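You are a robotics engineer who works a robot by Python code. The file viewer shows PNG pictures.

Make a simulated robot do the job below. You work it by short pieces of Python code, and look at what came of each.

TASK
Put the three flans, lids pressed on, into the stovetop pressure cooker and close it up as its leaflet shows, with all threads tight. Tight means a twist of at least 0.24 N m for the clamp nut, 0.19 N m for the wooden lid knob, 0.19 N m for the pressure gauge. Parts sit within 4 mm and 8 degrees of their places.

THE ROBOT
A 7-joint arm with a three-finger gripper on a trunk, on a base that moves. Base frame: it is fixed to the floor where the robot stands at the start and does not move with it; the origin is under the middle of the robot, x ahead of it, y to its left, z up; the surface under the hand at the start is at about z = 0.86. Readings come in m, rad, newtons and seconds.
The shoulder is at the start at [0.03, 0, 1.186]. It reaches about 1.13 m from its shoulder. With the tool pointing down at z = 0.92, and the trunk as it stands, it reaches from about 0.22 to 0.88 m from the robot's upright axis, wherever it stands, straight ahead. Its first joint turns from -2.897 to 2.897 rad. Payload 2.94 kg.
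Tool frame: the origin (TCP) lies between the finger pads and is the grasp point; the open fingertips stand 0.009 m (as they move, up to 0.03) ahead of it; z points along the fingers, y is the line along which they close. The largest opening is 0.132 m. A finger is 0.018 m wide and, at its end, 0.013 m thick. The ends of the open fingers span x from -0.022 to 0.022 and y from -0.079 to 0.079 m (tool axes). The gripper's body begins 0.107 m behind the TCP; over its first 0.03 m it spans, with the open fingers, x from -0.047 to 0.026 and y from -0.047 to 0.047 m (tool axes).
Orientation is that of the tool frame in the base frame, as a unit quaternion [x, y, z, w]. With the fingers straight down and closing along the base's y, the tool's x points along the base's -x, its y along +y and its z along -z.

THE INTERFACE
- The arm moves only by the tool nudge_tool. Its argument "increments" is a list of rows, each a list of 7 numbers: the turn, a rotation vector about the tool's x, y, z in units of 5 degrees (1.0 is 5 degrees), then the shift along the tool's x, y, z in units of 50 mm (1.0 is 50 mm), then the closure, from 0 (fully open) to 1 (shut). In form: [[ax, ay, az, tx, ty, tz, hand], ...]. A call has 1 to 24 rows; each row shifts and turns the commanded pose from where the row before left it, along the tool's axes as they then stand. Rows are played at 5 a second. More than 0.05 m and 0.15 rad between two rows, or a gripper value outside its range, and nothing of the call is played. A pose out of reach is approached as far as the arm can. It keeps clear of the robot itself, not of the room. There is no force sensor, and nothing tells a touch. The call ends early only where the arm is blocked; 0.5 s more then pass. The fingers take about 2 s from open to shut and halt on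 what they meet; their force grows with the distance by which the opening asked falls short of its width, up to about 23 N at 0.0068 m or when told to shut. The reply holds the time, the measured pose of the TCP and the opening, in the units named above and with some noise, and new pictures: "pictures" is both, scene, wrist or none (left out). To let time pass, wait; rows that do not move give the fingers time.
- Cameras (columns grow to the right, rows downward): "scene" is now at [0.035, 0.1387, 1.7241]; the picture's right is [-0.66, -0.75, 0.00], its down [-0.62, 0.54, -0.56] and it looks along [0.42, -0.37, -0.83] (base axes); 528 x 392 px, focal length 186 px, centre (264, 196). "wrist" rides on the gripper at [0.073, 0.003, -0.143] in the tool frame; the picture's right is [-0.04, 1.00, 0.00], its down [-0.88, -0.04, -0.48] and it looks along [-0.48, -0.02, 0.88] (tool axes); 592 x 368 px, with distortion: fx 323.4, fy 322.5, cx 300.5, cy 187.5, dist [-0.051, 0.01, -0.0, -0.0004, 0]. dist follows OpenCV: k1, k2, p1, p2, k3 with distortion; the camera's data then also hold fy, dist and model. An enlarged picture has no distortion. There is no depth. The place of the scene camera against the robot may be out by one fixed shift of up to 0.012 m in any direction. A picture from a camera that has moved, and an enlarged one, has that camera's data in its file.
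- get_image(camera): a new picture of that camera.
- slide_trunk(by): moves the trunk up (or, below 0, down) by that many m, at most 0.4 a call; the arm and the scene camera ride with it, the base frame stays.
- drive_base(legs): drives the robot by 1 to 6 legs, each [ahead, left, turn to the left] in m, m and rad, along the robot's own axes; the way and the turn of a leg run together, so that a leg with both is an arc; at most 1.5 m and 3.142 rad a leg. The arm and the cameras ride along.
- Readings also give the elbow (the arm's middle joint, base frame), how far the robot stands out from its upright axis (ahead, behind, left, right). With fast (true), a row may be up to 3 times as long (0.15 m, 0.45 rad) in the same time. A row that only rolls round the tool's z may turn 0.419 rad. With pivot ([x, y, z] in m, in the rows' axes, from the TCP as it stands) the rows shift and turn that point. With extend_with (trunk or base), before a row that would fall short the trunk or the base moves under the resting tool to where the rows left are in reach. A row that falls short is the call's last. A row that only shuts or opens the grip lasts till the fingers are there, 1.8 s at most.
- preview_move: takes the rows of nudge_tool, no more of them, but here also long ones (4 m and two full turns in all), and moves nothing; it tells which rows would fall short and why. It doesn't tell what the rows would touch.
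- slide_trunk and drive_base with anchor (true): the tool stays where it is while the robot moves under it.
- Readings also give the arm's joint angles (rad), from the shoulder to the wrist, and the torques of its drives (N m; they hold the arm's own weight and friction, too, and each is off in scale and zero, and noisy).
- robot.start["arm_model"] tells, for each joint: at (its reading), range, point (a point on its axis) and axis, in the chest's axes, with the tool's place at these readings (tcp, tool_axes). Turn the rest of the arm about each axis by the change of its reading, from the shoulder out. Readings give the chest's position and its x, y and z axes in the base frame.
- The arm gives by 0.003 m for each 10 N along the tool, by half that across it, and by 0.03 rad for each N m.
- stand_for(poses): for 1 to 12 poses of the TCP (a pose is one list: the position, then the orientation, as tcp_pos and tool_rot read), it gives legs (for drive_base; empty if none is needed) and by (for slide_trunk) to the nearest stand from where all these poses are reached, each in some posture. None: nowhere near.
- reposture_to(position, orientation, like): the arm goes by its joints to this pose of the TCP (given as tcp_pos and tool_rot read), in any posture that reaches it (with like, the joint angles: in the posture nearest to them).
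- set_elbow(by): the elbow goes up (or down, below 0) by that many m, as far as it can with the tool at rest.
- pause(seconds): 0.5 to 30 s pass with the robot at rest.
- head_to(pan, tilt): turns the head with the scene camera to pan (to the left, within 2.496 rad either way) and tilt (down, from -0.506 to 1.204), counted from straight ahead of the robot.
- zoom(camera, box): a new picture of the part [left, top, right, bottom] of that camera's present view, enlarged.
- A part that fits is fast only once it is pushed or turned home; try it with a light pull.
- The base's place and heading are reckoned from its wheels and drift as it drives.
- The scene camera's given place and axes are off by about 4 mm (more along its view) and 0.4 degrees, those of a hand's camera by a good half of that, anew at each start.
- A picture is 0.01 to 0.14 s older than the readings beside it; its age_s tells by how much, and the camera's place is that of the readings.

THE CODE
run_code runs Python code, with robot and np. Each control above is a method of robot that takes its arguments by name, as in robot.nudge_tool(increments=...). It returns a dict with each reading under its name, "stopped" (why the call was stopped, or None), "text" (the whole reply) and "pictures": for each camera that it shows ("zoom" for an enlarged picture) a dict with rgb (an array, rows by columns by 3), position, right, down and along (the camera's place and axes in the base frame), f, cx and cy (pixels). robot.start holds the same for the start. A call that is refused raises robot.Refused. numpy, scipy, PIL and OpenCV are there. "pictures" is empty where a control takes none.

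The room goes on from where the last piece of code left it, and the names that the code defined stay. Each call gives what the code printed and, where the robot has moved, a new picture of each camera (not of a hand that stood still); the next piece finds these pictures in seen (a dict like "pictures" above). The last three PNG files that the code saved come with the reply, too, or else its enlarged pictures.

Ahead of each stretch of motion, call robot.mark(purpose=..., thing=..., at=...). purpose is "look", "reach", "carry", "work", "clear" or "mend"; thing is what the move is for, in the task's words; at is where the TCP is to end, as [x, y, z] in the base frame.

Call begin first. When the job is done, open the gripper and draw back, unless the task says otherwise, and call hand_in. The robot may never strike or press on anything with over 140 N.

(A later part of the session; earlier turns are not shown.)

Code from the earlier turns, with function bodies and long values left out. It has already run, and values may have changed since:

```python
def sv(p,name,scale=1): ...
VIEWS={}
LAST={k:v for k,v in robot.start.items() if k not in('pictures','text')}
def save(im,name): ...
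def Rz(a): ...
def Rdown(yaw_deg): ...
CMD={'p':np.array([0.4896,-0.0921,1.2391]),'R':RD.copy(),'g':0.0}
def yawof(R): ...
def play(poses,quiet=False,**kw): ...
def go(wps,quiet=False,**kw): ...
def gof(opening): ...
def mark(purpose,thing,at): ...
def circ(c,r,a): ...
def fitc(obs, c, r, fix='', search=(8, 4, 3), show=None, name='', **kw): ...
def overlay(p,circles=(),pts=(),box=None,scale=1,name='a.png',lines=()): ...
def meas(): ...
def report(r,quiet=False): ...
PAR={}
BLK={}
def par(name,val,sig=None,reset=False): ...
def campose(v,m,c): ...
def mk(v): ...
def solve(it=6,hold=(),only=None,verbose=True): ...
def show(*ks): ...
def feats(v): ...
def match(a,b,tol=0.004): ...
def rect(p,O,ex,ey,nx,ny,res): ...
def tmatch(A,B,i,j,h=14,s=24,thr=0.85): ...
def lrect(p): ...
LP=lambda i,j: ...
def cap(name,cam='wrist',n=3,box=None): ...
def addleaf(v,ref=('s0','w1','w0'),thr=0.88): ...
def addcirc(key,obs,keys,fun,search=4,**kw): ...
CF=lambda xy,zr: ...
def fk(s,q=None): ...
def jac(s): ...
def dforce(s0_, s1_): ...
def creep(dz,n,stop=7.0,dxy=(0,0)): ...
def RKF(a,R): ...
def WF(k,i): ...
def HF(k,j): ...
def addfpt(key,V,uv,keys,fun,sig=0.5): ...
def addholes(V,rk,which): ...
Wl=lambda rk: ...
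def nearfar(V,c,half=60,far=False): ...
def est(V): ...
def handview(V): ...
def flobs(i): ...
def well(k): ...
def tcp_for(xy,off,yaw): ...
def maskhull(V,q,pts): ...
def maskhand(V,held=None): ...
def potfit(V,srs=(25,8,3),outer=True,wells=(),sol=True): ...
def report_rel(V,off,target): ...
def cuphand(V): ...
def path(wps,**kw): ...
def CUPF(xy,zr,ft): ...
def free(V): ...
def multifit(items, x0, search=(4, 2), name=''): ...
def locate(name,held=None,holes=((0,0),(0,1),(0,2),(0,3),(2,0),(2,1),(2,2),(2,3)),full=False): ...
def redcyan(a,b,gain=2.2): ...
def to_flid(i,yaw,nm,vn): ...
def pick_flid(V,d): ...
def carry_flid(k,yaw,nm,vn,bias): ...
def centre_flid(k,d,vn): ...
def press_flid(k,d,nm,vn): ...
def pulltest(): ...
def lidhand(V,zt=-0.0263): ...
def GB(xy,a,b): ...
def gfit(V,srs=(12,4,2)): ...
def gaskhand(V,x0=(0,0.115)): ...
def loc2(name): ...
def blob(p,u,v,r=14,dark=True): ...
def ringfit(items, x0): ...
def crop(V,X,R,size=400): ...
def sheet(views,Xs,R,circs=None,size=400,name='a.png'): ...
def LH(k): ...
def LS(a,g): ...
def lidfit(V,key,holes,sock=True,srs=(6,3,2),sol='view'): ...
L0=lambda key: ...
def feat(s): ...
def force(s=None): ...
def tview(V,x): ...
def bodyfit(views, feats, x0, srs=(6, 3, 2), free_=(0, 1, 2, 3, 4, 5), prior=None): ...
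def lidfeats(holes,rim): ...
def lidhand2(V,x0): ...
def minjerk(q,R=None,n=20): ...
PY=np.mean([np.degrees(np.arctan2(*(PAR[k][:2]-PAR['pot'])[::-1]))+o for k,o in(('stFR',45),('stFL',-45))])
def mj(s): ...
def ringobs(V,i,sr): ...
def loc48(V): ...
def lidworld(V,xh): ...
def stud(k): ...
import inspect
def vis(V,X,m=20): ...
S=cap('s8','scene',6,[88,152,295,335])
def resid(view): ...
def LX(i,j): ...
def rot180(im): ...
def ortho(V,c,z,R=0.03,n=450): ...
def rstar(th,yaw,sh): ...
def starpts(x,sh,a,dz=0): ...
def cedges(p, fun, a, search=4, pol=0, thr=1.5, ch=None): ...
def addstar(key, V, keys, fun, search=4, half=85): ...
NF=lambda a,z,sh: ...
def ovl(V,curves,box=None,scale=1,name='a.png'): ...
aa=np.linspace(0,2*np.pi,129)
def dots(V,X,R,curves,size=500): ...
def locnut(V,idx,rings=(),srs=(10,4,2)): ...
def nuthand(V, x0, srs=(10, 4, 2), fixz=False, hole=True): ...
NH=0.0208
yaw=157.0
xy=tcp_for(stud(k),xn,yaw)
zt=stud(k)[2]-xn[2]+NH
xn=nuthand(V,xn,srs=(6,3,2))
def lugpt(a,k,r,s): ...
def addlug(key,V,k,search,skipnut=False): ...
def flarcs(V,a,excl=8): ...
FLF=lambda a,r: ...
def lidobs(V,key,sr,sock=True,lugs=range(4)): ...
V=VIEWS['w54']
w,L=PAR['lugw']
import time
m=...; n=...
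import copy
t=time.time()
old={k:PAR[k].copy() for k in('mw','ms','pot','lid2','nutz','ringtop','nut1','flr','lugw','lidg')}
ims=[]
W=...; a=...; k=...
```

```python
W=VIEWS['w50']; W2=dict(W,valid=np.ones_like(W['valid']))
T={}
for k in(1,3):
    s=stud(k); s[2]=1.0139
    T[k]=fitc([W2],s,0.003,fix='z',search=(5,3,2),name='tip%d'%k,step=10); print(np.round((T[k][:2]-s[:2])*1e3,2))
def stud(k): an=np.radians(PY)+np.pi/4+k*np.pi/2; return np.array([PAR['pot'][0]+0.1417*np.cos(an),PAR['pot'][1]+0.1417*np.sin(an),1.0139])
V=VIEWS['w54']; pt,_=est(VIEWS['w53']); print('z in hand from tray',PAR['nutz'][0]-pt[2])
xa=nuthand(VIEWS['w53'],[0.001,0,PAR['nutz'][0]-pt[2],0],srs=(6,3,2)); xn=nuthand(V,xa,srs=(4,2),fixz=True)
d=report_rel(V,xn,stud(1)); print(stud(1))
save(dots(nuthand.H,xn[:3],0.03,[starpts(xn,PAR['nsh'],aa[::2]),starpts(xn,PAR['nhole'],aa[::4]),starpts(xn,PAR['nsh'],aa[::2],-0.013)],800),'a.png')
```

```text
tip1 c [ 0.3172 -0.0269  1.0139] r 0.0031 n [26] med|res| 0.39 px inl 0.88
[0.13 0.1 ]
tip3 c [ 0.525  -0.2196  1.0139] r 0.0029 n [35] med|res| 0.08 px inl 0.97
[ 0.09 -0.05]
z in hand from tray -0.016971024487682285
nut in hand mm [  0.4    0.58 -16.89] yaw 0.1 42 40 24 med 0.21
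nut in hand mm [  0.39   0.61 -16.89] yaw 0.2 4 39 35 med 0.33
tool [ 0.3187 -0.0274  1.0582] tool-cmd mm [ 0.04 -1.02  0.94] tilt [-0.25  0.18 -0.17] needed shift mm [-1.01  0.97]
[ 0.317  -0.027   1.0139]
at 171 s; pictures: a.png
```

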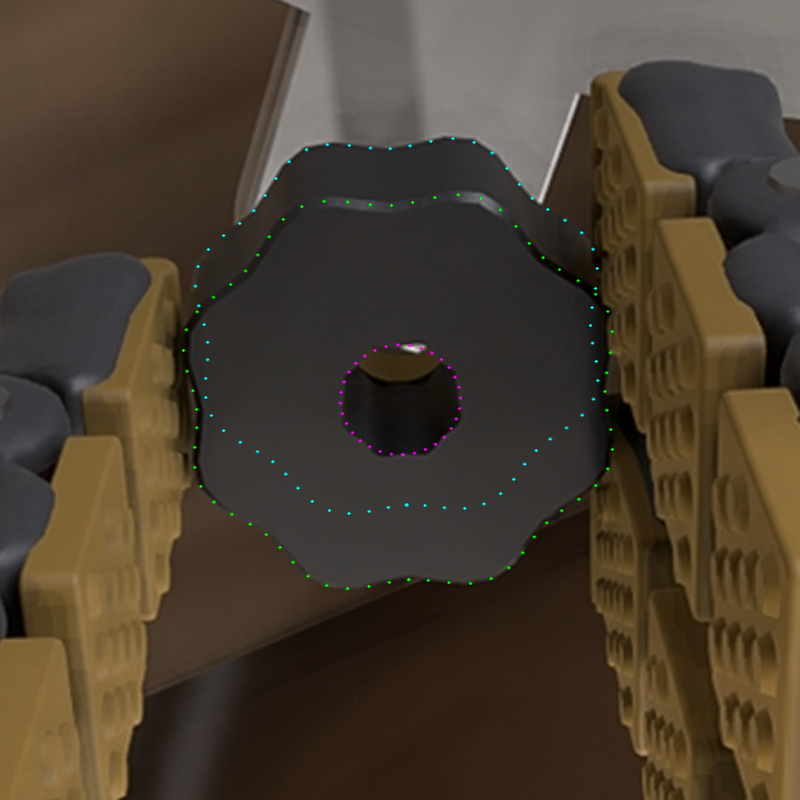

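```python
p=CMD['p']+np.array([d[0]*0.85,d[1]*0.85,-0.0065]); F0=force()
play(minjerk(p,None,n=4)); print(force())
def loclid(V,key='lid2',rings=(0,1),nuts=(),leaf=False,held=(0.019,-0.04,-0.014),srs=(8,4,2),sock=True):
    maskhand(V,held); nl=addleaf(V['name']) if leaf else 0
    for sr in srs:
        m=[ringobs(V,i,sr) for i in rings]+[addstar('nut%d'%i,V,['nut%d'%i,'nutz','nsh'],NF,sr,half=90) for i in nuts]
        n=lidobs(V,key,sr,sock); solve(only=['v_'+V['name']],verbose=False)
    r=np.concatenate([np.abs(r) for k,r in resid(V['name'])])
    print(' loc',nl,m,n,'v',np.round(PAR['v_'+V['name']][:3]*1e3,2),'sd',np.round(solve.sd['v_'+V['name']][:3]*1e3,2),'med %.2f'%np.median(r))
V=cap('w55'); loclid(V,nuts=(1,2,3)); d=report_rel(V,xn,stud(1)); x2=nuthand(V,xn,srs=(6,3,2))
print('nut bottom over tip mm',(est(V)[0][2]+xn[2]-0.0205-stud(1)[2])*1e3)
save(crop(free(V),xn[:3],0.05,700)['rgb'],'a.png')
```

```text
t=172.0 p [ 0.3181 -0.0268  1.0498] err [ 0.3 -1.2 -0.9] rd [-1.   1.9  2.1] rot [-0.18  0.18 -0.28] yaw 156.7 open 0.0322 q7 -2.82 tq [0.6, -8.62, -15.26, -11.2, -0.14, -0.08, 0.3] 
[-0.1043  0.7787 -0.5982]
 loc 0 [[45], [45], 42, 39, 45] [[50], [8], 0, 0, 0, 0] v [-0.05  0.15 -1.31] sd [0.09 0.1  0.06] med 0.20
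tool [ 0.3186 -0.0271  1.051 ] tool-cmd mm [ 0.75 -1.56  0.29] tilt [-0.2   0.16 -0.18] needed shift mm [-0.87  0.66]
nut in hand mm [  0.12   0.61 -16.3 ] yaw 0.4 10 37 37 med 0.20
nut bottom over tip mm -0.2557627091968051
at 172 s; pictures: scene, wrist, a.png
```

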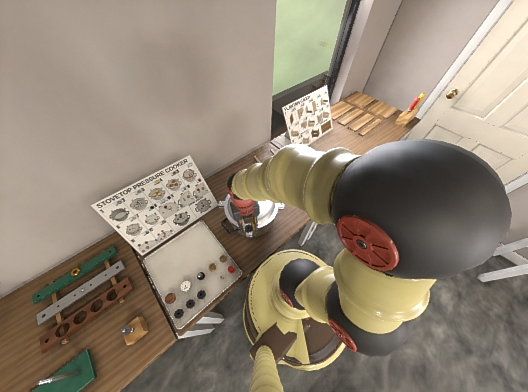

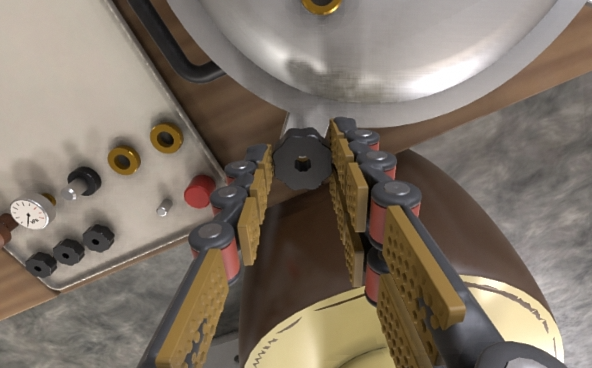

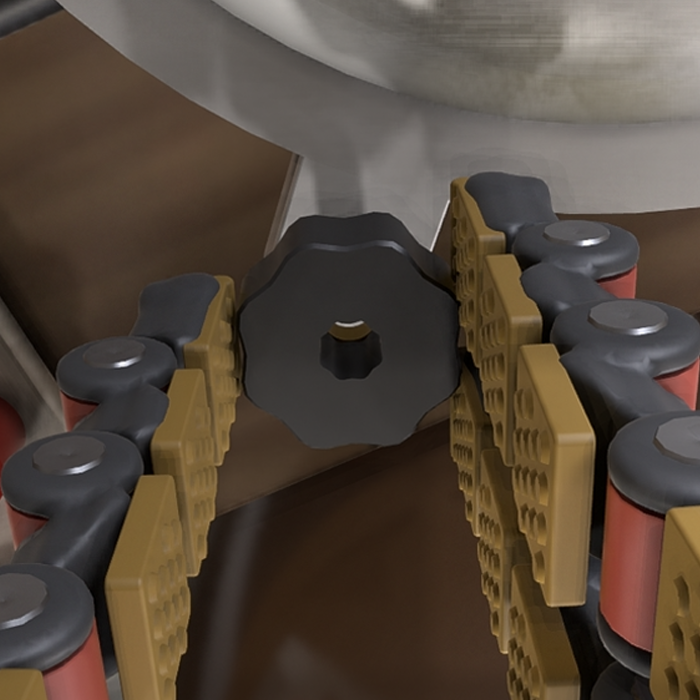

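```python
creep(-0.002,3,stop=3.5,dxy=(d[0]*0.8,d[1]*0.8)); print(force())
V=cap('w56'); loclid(V,nuts=(1,2,3)); d=report_rel(V,xn,stud(1)); x2=nuthand(V,xn,srs=(6,3,2))
print('nut bottom over tip mm',(est(V)[0][2]+xn[2]-0.0205-stud(1)[2])*1e3)
save(crop(free(V),xn[:3],0.05,700)['rgb'],'a.png')
```

```text
t=172.4 p [ 0.3162 -0.026   1.0479] err [-0.9 -0.9 -0.8] rd [ 0.2 -0.1  0.7] rot [-0.22  0.25 -0.24] yaw 156.8 open 0.0322 q7 -2.82 tq [0.76, -7.44, -14.69, -10.18, -0.09, -0.05, 0.18] 
   dF [0.2 0.  2.4]
t=172.9 p [ 0.3169 -0.0286  1.046 ] err [-0.2 -3.5 -0.8] rd [ 0.4  3.2 -0.1] rot [-0.26  0.23 -0.14] yaw 156.9 open 0.0322 q7 -2.82 tq [0.05, -8.47, -14.44, -10.66, 0.02, -0.08, 0.32] 
   dF [-0.1 -1.3  1.7]
t=173.4 p [ 0.3165 -0.0266  1.0463] err [-0.6 -1.5  1.6] rd [-0.9  1.9 -1.3] rot [-0.27  0.29 -0.15] yaw 156.8 open 0.0322 q7 -2.82 tq [1.43, -7.81, -15.35, -10.46, 0.02, -0.09, 0.18] 
   dF [0.2 0.6 1.1]
[-0.0939  0.2401  0.3055]
 loc 0 [[45], [45], 43, 37, 45] [[48], [6], 0, 0, 0, 0] v [-0.53 -0.74  0.44] sd [0.1  0.1  0.06] med 0.21
tool [ 0.3173 -0.0262  1.0455] tool-cmd mm [ 0.22 -1.14  0.78] tilt [-0.24  0.22 -0.18] needed shift mm [ 0.38 -0.27]
nut in hand mm [  0.08   0.61 -16.29] yaw 0.3 11 44 37 med 0.22
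nut bottom over tip mm -5.770474888276755
at 173 s; pictures: scene, wrist, a.png
```

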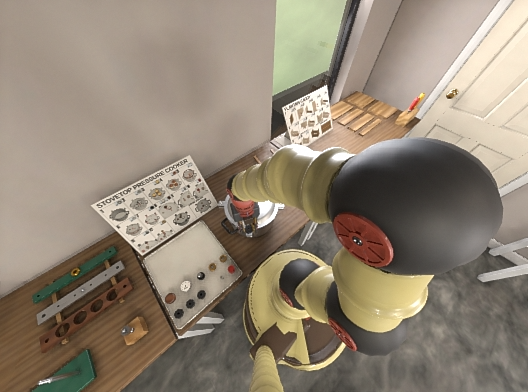

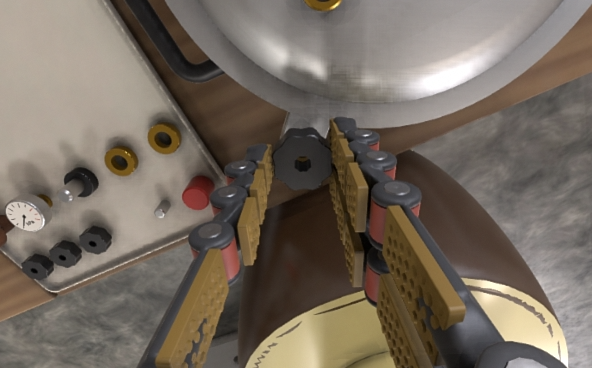

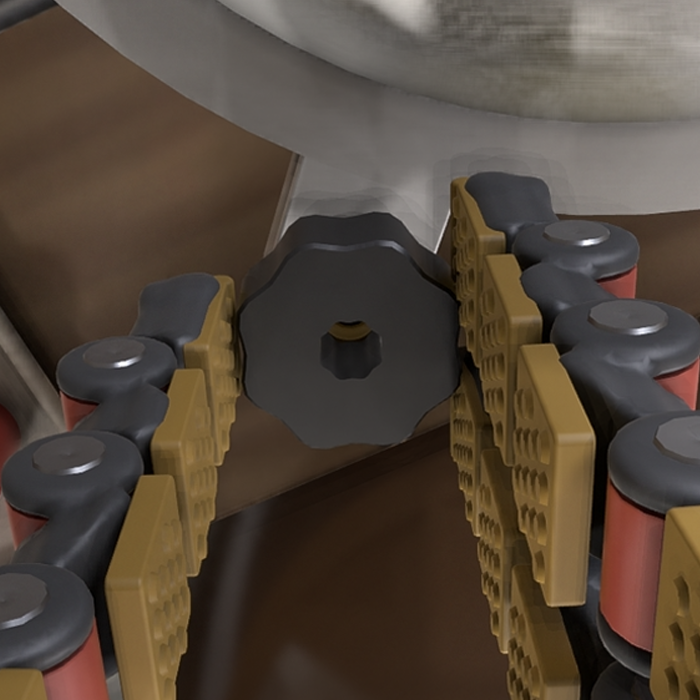

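```python
def sink(step,n,stop=3.5,rows=1,F0=0.0):
    for i in range(n):
        p0=CMD['p'].copy()
        r=play([(p0+np.array([0,0,-step*(j+1)/rows]),CMD['R'],CMD['g']) for j in range(rows)],quiet=True); F=force()
        print('  cmd z %.4f'%CMD['p'][2],'meas %.4f %.4f'%(meas()[0][2],LAST['tcp_pos'][2]),'F',np.round(F,1),'t7',LAST['joint torques'][6])
        if F[2]-F0>stop or r['stopped']: return True
    return False
sink(0.003,5,3.0)
V=cap('w57'); loclid(V,nuts=(1,2,3)); d=report_rel(V,xn,stud(1)); x2=nuthand(V,xn,srs=(6,3,2))
print('nut bottom over lug mm',(est(V)[0][2]+xn[2]-0.0205-PAR['lid2'][2])*1e3)
save(crop(free(V),xn[:3],0.05,700)['rgb'],'a.png')
```

```text
cmd z 1.0417 meas 1.0407 1.0421 F [-1.3  1.3 -1.4] t7 0.37
  cmd z 1.0387 meas 1.0387 1.0383 F [-1.4  0.7  1.5] t7 0.33
  cmd z 1.0357 meas 1.0356 1.0359 F [-3.2  0.3  4. ] t7 0.18
 loc 0 [[45], [45], 40, 37, 45] [[46], [5], 0, 0, 0, 0] v [-1.09 -0.17 -1.35] sd [0.09 0.1  0.06] med 0.20
tool [ 0.3173 -0.0264  1.0366] tool-cmd mm [ 0.24 -1.35  0.88] tilt [-0.23  0.27 -0.18] needed shift mm [ 0.37 -0.06]
nut in hand mm [  0.01   0.6  -16.09] yaw 0.2 13 42 37 med 0.23
nut bottom over lug mm 3.6035026248325552
at 175 s; pictures: scene, wrist, a.png
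```

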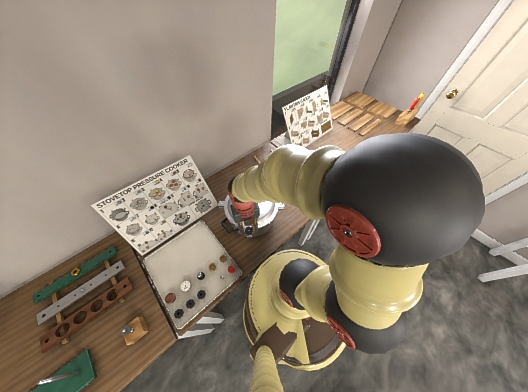

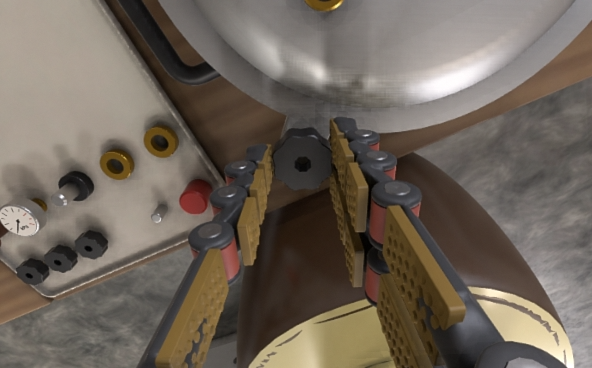

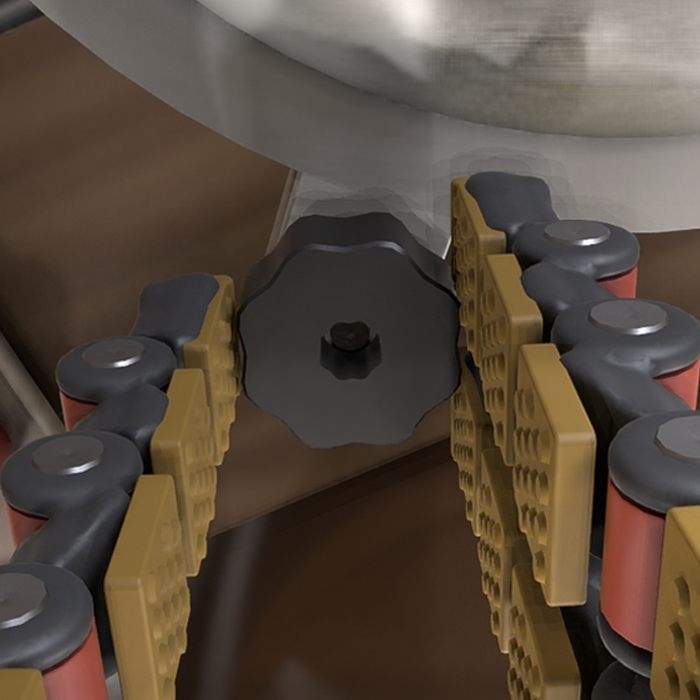

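```python
def twist(deg,off,feed=0.0,dxy=(0,0),wmax=20.,g=None,quiet=False):
    # turn clockwise (seen from above) by deg about the held part's axis; feed and shift go with the slow first and last rows
    sg=np.sign(deg); a=abs(deg); g=CMD['g'] if g is None else g
    if a<=16.5: steps=[a/2,a/2] if a>4 else [a]
    else:
        n=int(np.ceil((a-15)/wmax)); steps=[8.]+[(a-15)/n]*n+[7.]
        if (a-15)/n<7: steps=[a/3]*3
    slow=[i for i,s in enumerate(steps) if s<=8.5]; piv=np.array([-off[0],off[1],0.]); R=CMD['R'].copy(); c=CMD['p']+R@piv; rows=[]
    for i,s in enumerate(steps):
        d=np.array([dxy[0],dxy[1],-feed])/len(slow) if i in slow else np.zeros(3); t=R.T@d
        rows.append([0.,0.,float(sg*s/5),*[float(v) for v in t/0.05],float(g)]); c=c+d; R=R@Rz(np.radians(sg*s))
    r=robot.nudge_tool(increments=rows,pivot=[float(v) for v in piv])
    CMD.update(p=c-R@piv,R=R,g=g); report(r,True)
    if r['stopped']: print(r['text'])
    p,Rm=meas(); lag=(yawof(Rm)-yawof(CMD['R'])+180)%360-180
    if not quiet: print('  t %.1f yaw %.1f q7 %.2f lag %.2f z cmd %.4f meas %.4f open %.4f'%(r['clock'],yawof(CMD['R']),r['joint angles'][6],lag,CMD['p'][2],(p[2]+r['tcp_pos'][2])/2,r['opening']),'F',np.round(force(),1),'t7 %.2f'%(r['joint torques'][6]-0.241))
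    return r
mark('work','clamp nut',[0.317,-0.027,1.033])
try: twist(90,xn,feed=0.001)
except robot.Refused as e: print('refused',e)
V=cap('w58'); x2=nuthand(V,xn,srs=(6,3,2)); sv(V,'a.png')
```

```text
t 176.6 yaw 67.0 q7 -1.27 lag 0.12 z cmd 1.0347 meas 1.0358 open 0.0322 F [-1.4  1.5  6.6] t7 -0.05
nut in hand mm [  0.52   0.64 -17.6 ] yaw 0.1 42 23 37 med 0.22
at 177 s; pictures: scene, wrist, a.png
```

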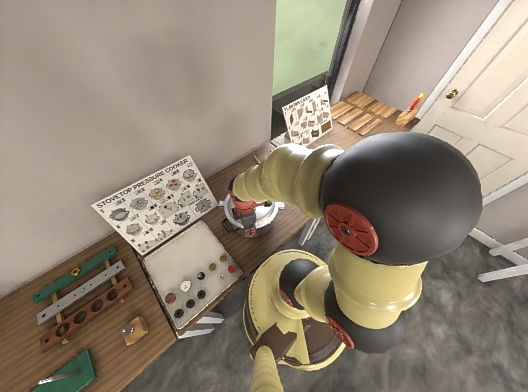

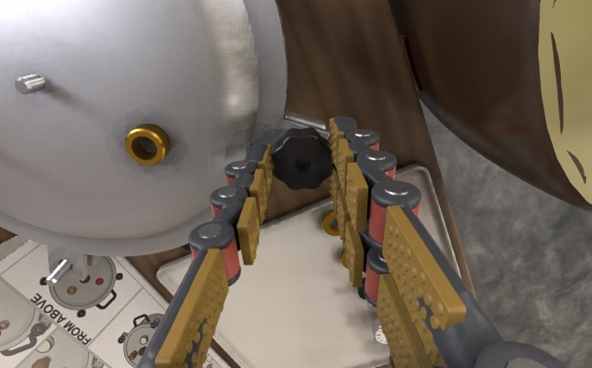

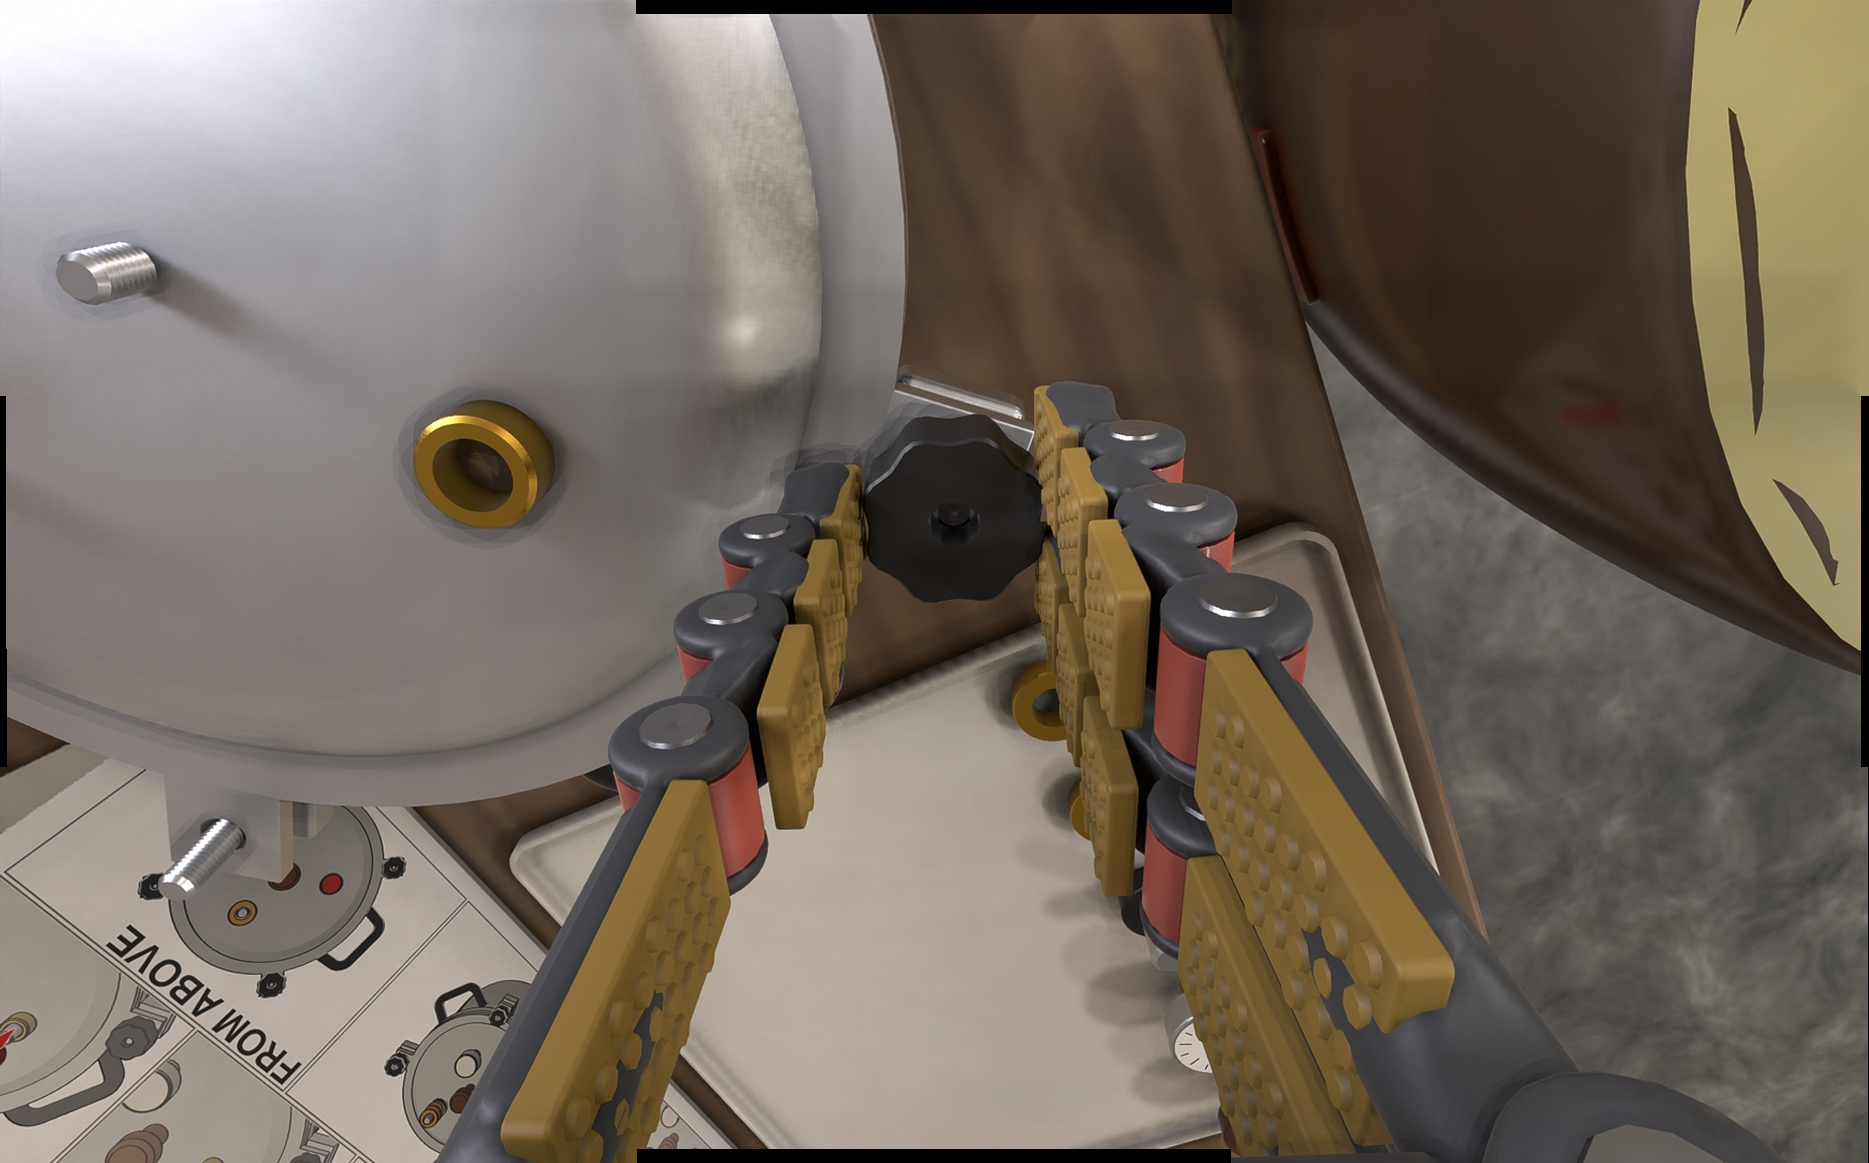

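```python
V=VIEWS['w58']; loclid(V,rings=(),leaf=True); d=report_rel(V,xn,stud(1)); print('gap',(est(V)[0][2]+xn[2]-0.0205-PAR['lid2'][2])*1e3)
NV=[58]
def nxt(): NV[0]+=1; return 'w%d'%NV[0]
for deg in (90,50,45,45):
    r=twist(deg,xn,feed=0.0003*deg/90)
    V=cap(nxt()); x2=nuthand(V,xn,srs=(6,3,2),fixz=True); loclid(V,rings=(),leaf=False); d=report_rel(V,xn,stud(1)); print('gap',(est(V)[0][2]+xn[2]-0.0205-PAR['lid2'][2])*1e3)
    if abs(r['joint torques'][6]-0.241)>0.17 or abs(np.degrees(x2[3]))>2 or r['stopped']: break
sv(V,'a.png')
```

```text
loc 5 [] [[15], [30], 42, 0, 0, 0] v [-0.56 -0.35 -0.44] sd [0.09 0.12 0.19] med 0.50
tool [ 0.3175 -0.0273  1.0363] tool-cmd mm [ 0.57 -1.27  1.59] tilt [0.07 0.18 0.05] needed shift mm [ 0.01 -0.22]
gap 3.309163531309278
  t 178.1 yaw -23.0 q7 0.30 lag 0.13 z cmd 1.0344 meas 1.0352 open 0.0322 F [-0.6 -1.1  2.6] t7 -0.01
nut in hand mm [  0.35   0.65 -16.89] yaw 0.0 42 36 36 med 0.21
 loc 0 [] [[18], [30], 0, 0, 40, 0] v [ 0.36  0.83 -0.79] sd [0.16 0.21 0.15] med 0.25
tool [ 0.3167 -0.0274  1.0359] tool-cmd mm [ 0.76 -1.47  1.49] tilt [0.01 0.25 0.12] needed shift mm [-0.16 -0.01]
gap 2.9146026537786307
  t 179.2 yaw -73.0 q7 1.18 lag 0.21 z cmd 1.0343 meas 1.0357 open 0.0322 F [-2.6 -3.7  4.2] t7 0.09
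nut in hand mm [  0.39   0.59 -16.89] yaw 0.1 35 30 33 med 0.19
 loc 0 [] [[25], [0], 16, 0, 21, 0] v [-0.26 -0.16 -0.24] sd [0.26 0.28 0.15] med 0.09
tool [ 0.3167 -0.0267  1.0357] tool-cmd mm [ 0.89 -1.46  1.42] tilt [-0.21  0.12  0.2 ] needed shift mm [-0.33  0.04]
gap 2.673710614207514
  t 180.5 yaw -118.0 q7 1.97 lag 0.08 z cmd 1.0341 meas 1.0355 open 0.0322 F [-4.4 -2.   5. ] t7 0.03
nut in hand mm [  0.28   0.69 -16.89] yaw 0.2 41 19 36 med 0.34
 loc 0 [] [[13], [30], 0, 0, 0, 0] v [-0.1   0.21  0.41] sd [0.16 0.18 0.12] med 0.13
tool [ 0.3168 -0.0264  1.0354] tool-cmd mm [ 0.6  -1.58  1.28] tilt [-0.16  0.4   0.06] needed shift mm [0.04 0.15]
gap 2.381969082402624
  t 181.6 yaw -163.0 q7 2.76 lag 0.23 z cmd 1.0340 meas 1.0350 open 0.0322 F [-3.4 -3.3  4. ] t7 -0.06
nut in hand mm [  0.43   0.7  -16.89] yaw 0.3 23 28 36 med 0.26
 loc 0 [] [[24], [30], 0, 0, 12, 0] v [-0.9  -0.13 -0.02] sd [0.11 0.13 0.07] med 0.40
tool [ 0.3171 -0.0262  1.0353] tool-cmd mm [ 0.39 -1.41  1.35] tilt [-0.1   0.33  0.3 ] needed shift mm [ 0.23 -0.04]
gap 2.300840559831596
at 182 s; pictures: scene, wrist, a.png
```

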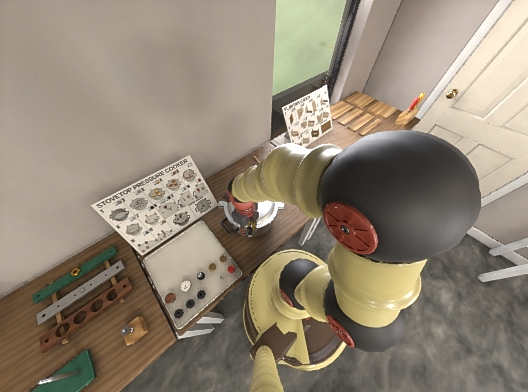

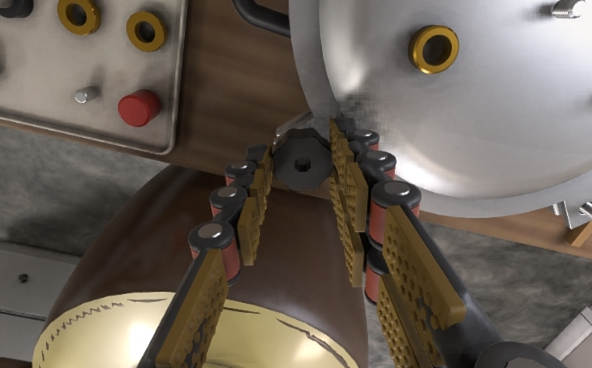

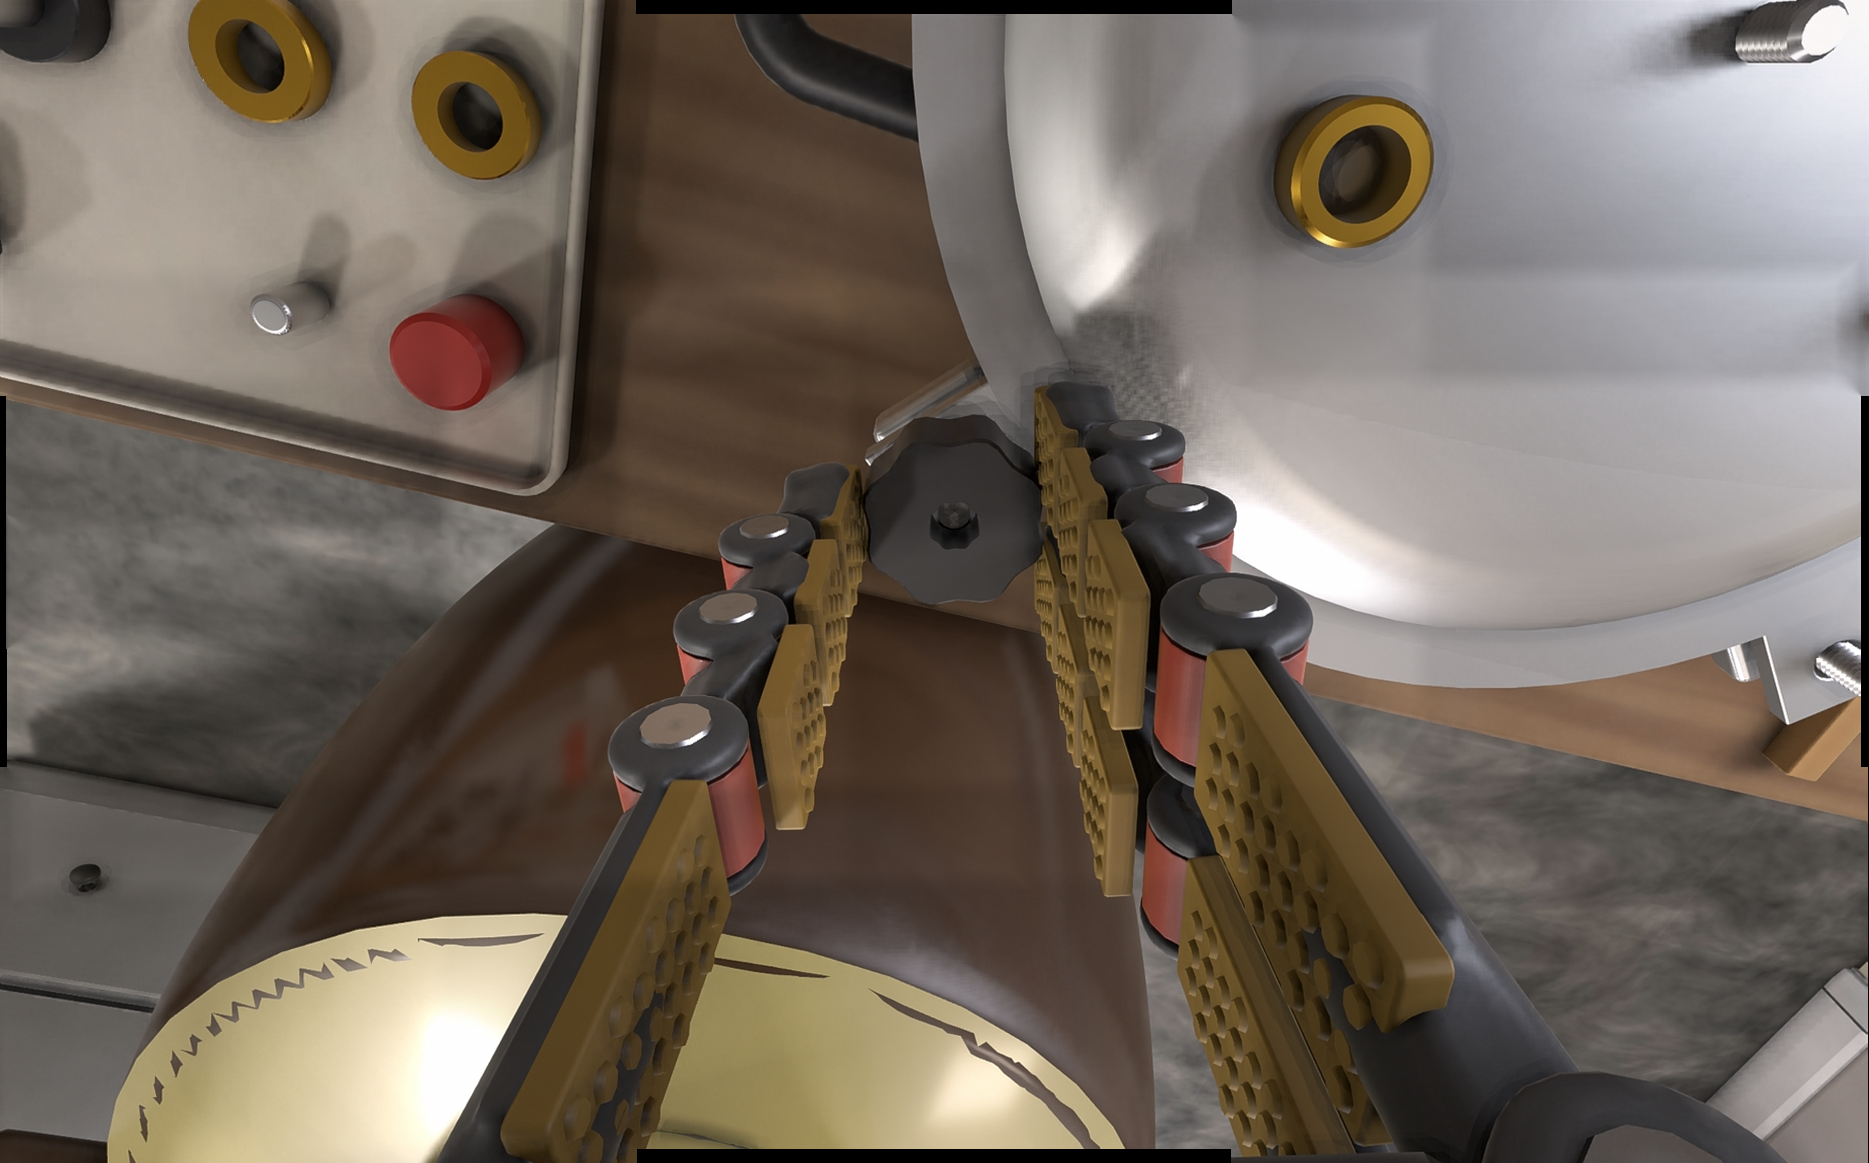

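```python
def regrip(deg,off,op,dz=0.0,dxy=(0,0),gclose=1.0):
    # open, wind the wrist back (counter-clockwise) about the part's axis, and close again; one call
    piv=np.array([-off[0],off[1],0.]); R=CMD['R'].copy(); c=CMD['p']+R@piv; g=gof(op)
    n=int(np.ceil((deg-15)/23.5)); steps=[8.]+[(deg-15)/n]*n+[7.]; rows=[[0.]*6+[g]]
    for i,s in enumerate(steps):
        d=np.array([dxy[0],dxy[1],dz])/2 if i in(0,len(steps)-1) else np.zeros(3); t=R.T@d
        rows.append([0.,0.,float(-s/5),*[float(v) for v in t/0.05],g]); c=c+d; R=R@Rz(np.radians(-s))
    if gclose is not None: rows.append([0.]*6+[float(gclose)])
    r=robot.nudge_tool(increments=rows,pivot=[float(v) for v in piv]); CMD.update(p=c-R@piv,R=R,g=g if gclose is None else gclose); report(r,True)
    print('  regrip t %.1f yaw %.1f q7 %.2f open %.4f'%(r['clock'],yawof(CMD['R']),r['joint angles'][6],r['opening']),'F',np.round(force(),1),'t7 %.2f'%(r['joint torques'][6]-0.241),r['stopped'] or '')
    return r
regrip(315,xn,0.041,dz=0.0005,dxy=(-0.00035,-0.0002))
V=cap(nxt()); loclid(V,nuts=(1,2,3)); 
x2=nuthand(V,xn,srs=(8,3,2)); d=report_rel(V,x2,stud(1)); print('nut top z',est(V)[0][2]+x2[2])
save(dots(nuthand.H,x2[:3],0.04,[starpts(x2,PAR['nsh'],aa[::2]),starpts(x2,PAR['nhole'],aa[::4]),starpts(x2,PAR['nsh'],aa[::2],-0.013)],800),'a.png')
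```

```text
regrip t 186.5 yaw 152.0 q7 -2.74 open 0.0322 F [-0.1 -1.3  0.4] t7 -0.08 
 loc 0 [[45], [45], 39, 36, 46] [[48], [6], 0, 0, 0, 0] v [-0.99 -0.88 -0.11] sd [0.1  0.09 0.05] med 0.24
nut in hand mm [  0.85   0.6  -15.23] yaw -0.2 12 41 37 med 0.25
tool [ 0.318  -0.0268  1.0347] tool-cmd mm [ 1.24 -1.51  0.22] tilt [-0.24 -0.03  0.19] needed shift mm [0.02 0.07]
nut top z 1.0194593229194466
at 187 s; pictures: scene, wrist, a.png
```

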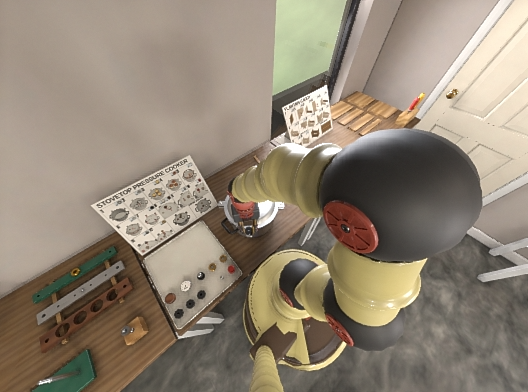

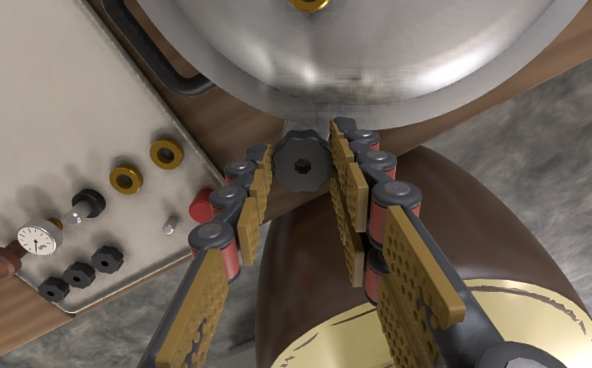

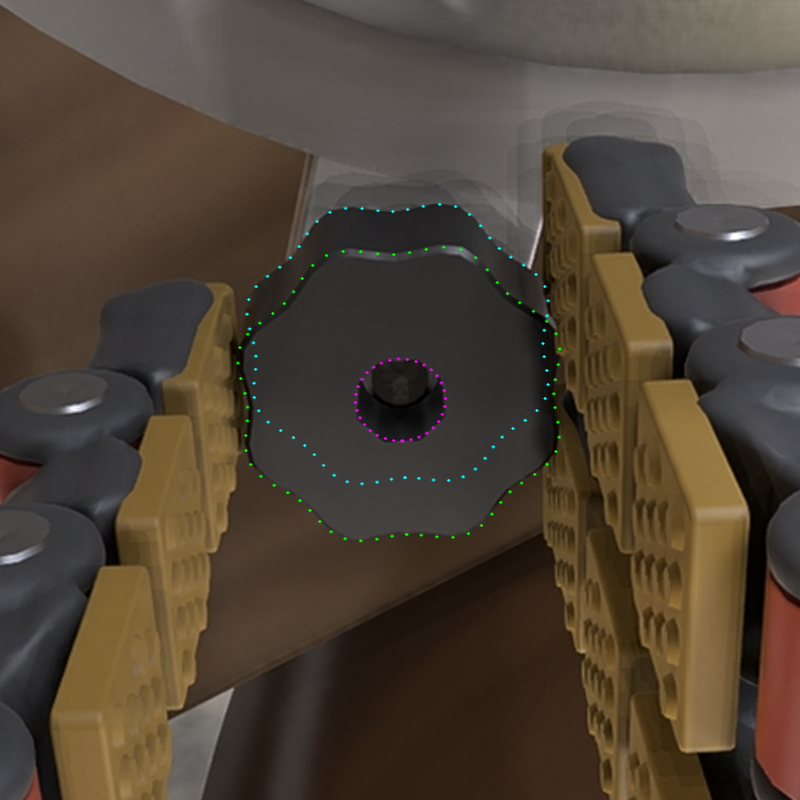

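```python
xn2=x2.copy(); xn2[2]=-0.0158
def nutyaw(x):
    V=cap('tmp',box=[205,100,400,222]); y=nuthand(V,x,srs=(10,4,2),fixz=True); return y
tot=320
for i in range(7):
    r=twist(45,(0.0006,0.0006),feed=0.00017); tot+=45
    y=nutyaw(xn2)
    if abs(r['joint torques'][6]-0.241)>0.17 or abs(np.degrees(y[3]))>1.5 or r['stopped']: break
print('total',tot)
V=cap(nxt()); loclid(V,rings=()); report_rel(V,y,stud(1)); print('nut top z',est(V)[0][2]+xn2[2]); sv(V,'a.png')
```

```text
t 187.7 yaw 107.0 q7 -1.96 lag -0.24 z cmd 1.0343 meas 1.0336 open 0.0322 F [3.1 0.3 0.2] t7 0.08
nut in hand mm [  0.94   0.5  -15.8 ] yaw -0.6 35 29 37 med 0.30
  t 188.8 yaw 62.0 q7 -1.18 lag -0.24 z cmd 1.0341 meas 1.0338 open 0.0322 F [ 2.9 -0.5  0.6] t7 0.02
nut in hand mm [  0.83   0.6  -15.8 ] yaw -0.4 42 16 36 med 0.38
  t 189.9 yaw 17.0 q7 -0.39 lag -0.20 z cmd 1.0340 meas 1.0341 open 0.0322 F [ 3.1 -3.9  0.6] t7 0.04
nut in hand mm [  0.88   0.56 -15.8 ] yaw -0.4 42 17 34 med 0.31
  t 191.0 yaw -28.0 q7 0.40 lag -0.26 z cmd 1.0338 meas 1.0332 open 0.0322 F [ 0.  -4.   1.1] t7 -0.00
nut in hand mm [  0.92   0.59 -15.8 ] yaw -0.3 42 30 36 med 0.23
  t 192.1 yaw -73.0 q7 1.19 lag -0.19 z cmd 1.0336 meas 1.0338 open 0.0322 F [ 0.  -4.3  1.3] t7 -0.14
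nut in hand mm [  0.97   0.54 -15.8 ] yaw -0.2 35 30 34 med 0.18
  t 193.2 yaw -118.0 q7 1.99 lag -0.29 z cmd 1.0335 meas 1.0339 open 0.0322 F [-1.4 -3.6  1.2] t7 -0.04
nut in hand mm [  0.86   0.67 -15.8 ] yaw -0.3 42 21 36 med 0.46
  t 194.3 yaw -163.0 q7 2.76 lag -0.06 z cmd 1.0333 meas 1.0328 open 0.0322 F [ 0.5 -0.3  2.2] t7 0.01
nut in hand mm [  0.99   0.6  -15.8 ] yaw 0.1 20 27 36 med 0.18
total 635
 loc 0 [] [[24], [30], 0, 0, 11, 0] v [-0.71  0.7  -0.67] sd [0.11 0.13 0.07] med 0.42
tool [ 0.3177 -0.026   1.0335] tool-cmd mm [ 1.3  -1.2   0.24] tilt [-0.05  0.07  0.03] needed shift mm [ 0.15 -0.06]
nut top z 1.0177231753278582
at 194 s; pictures: scene, wrist, a.png
```

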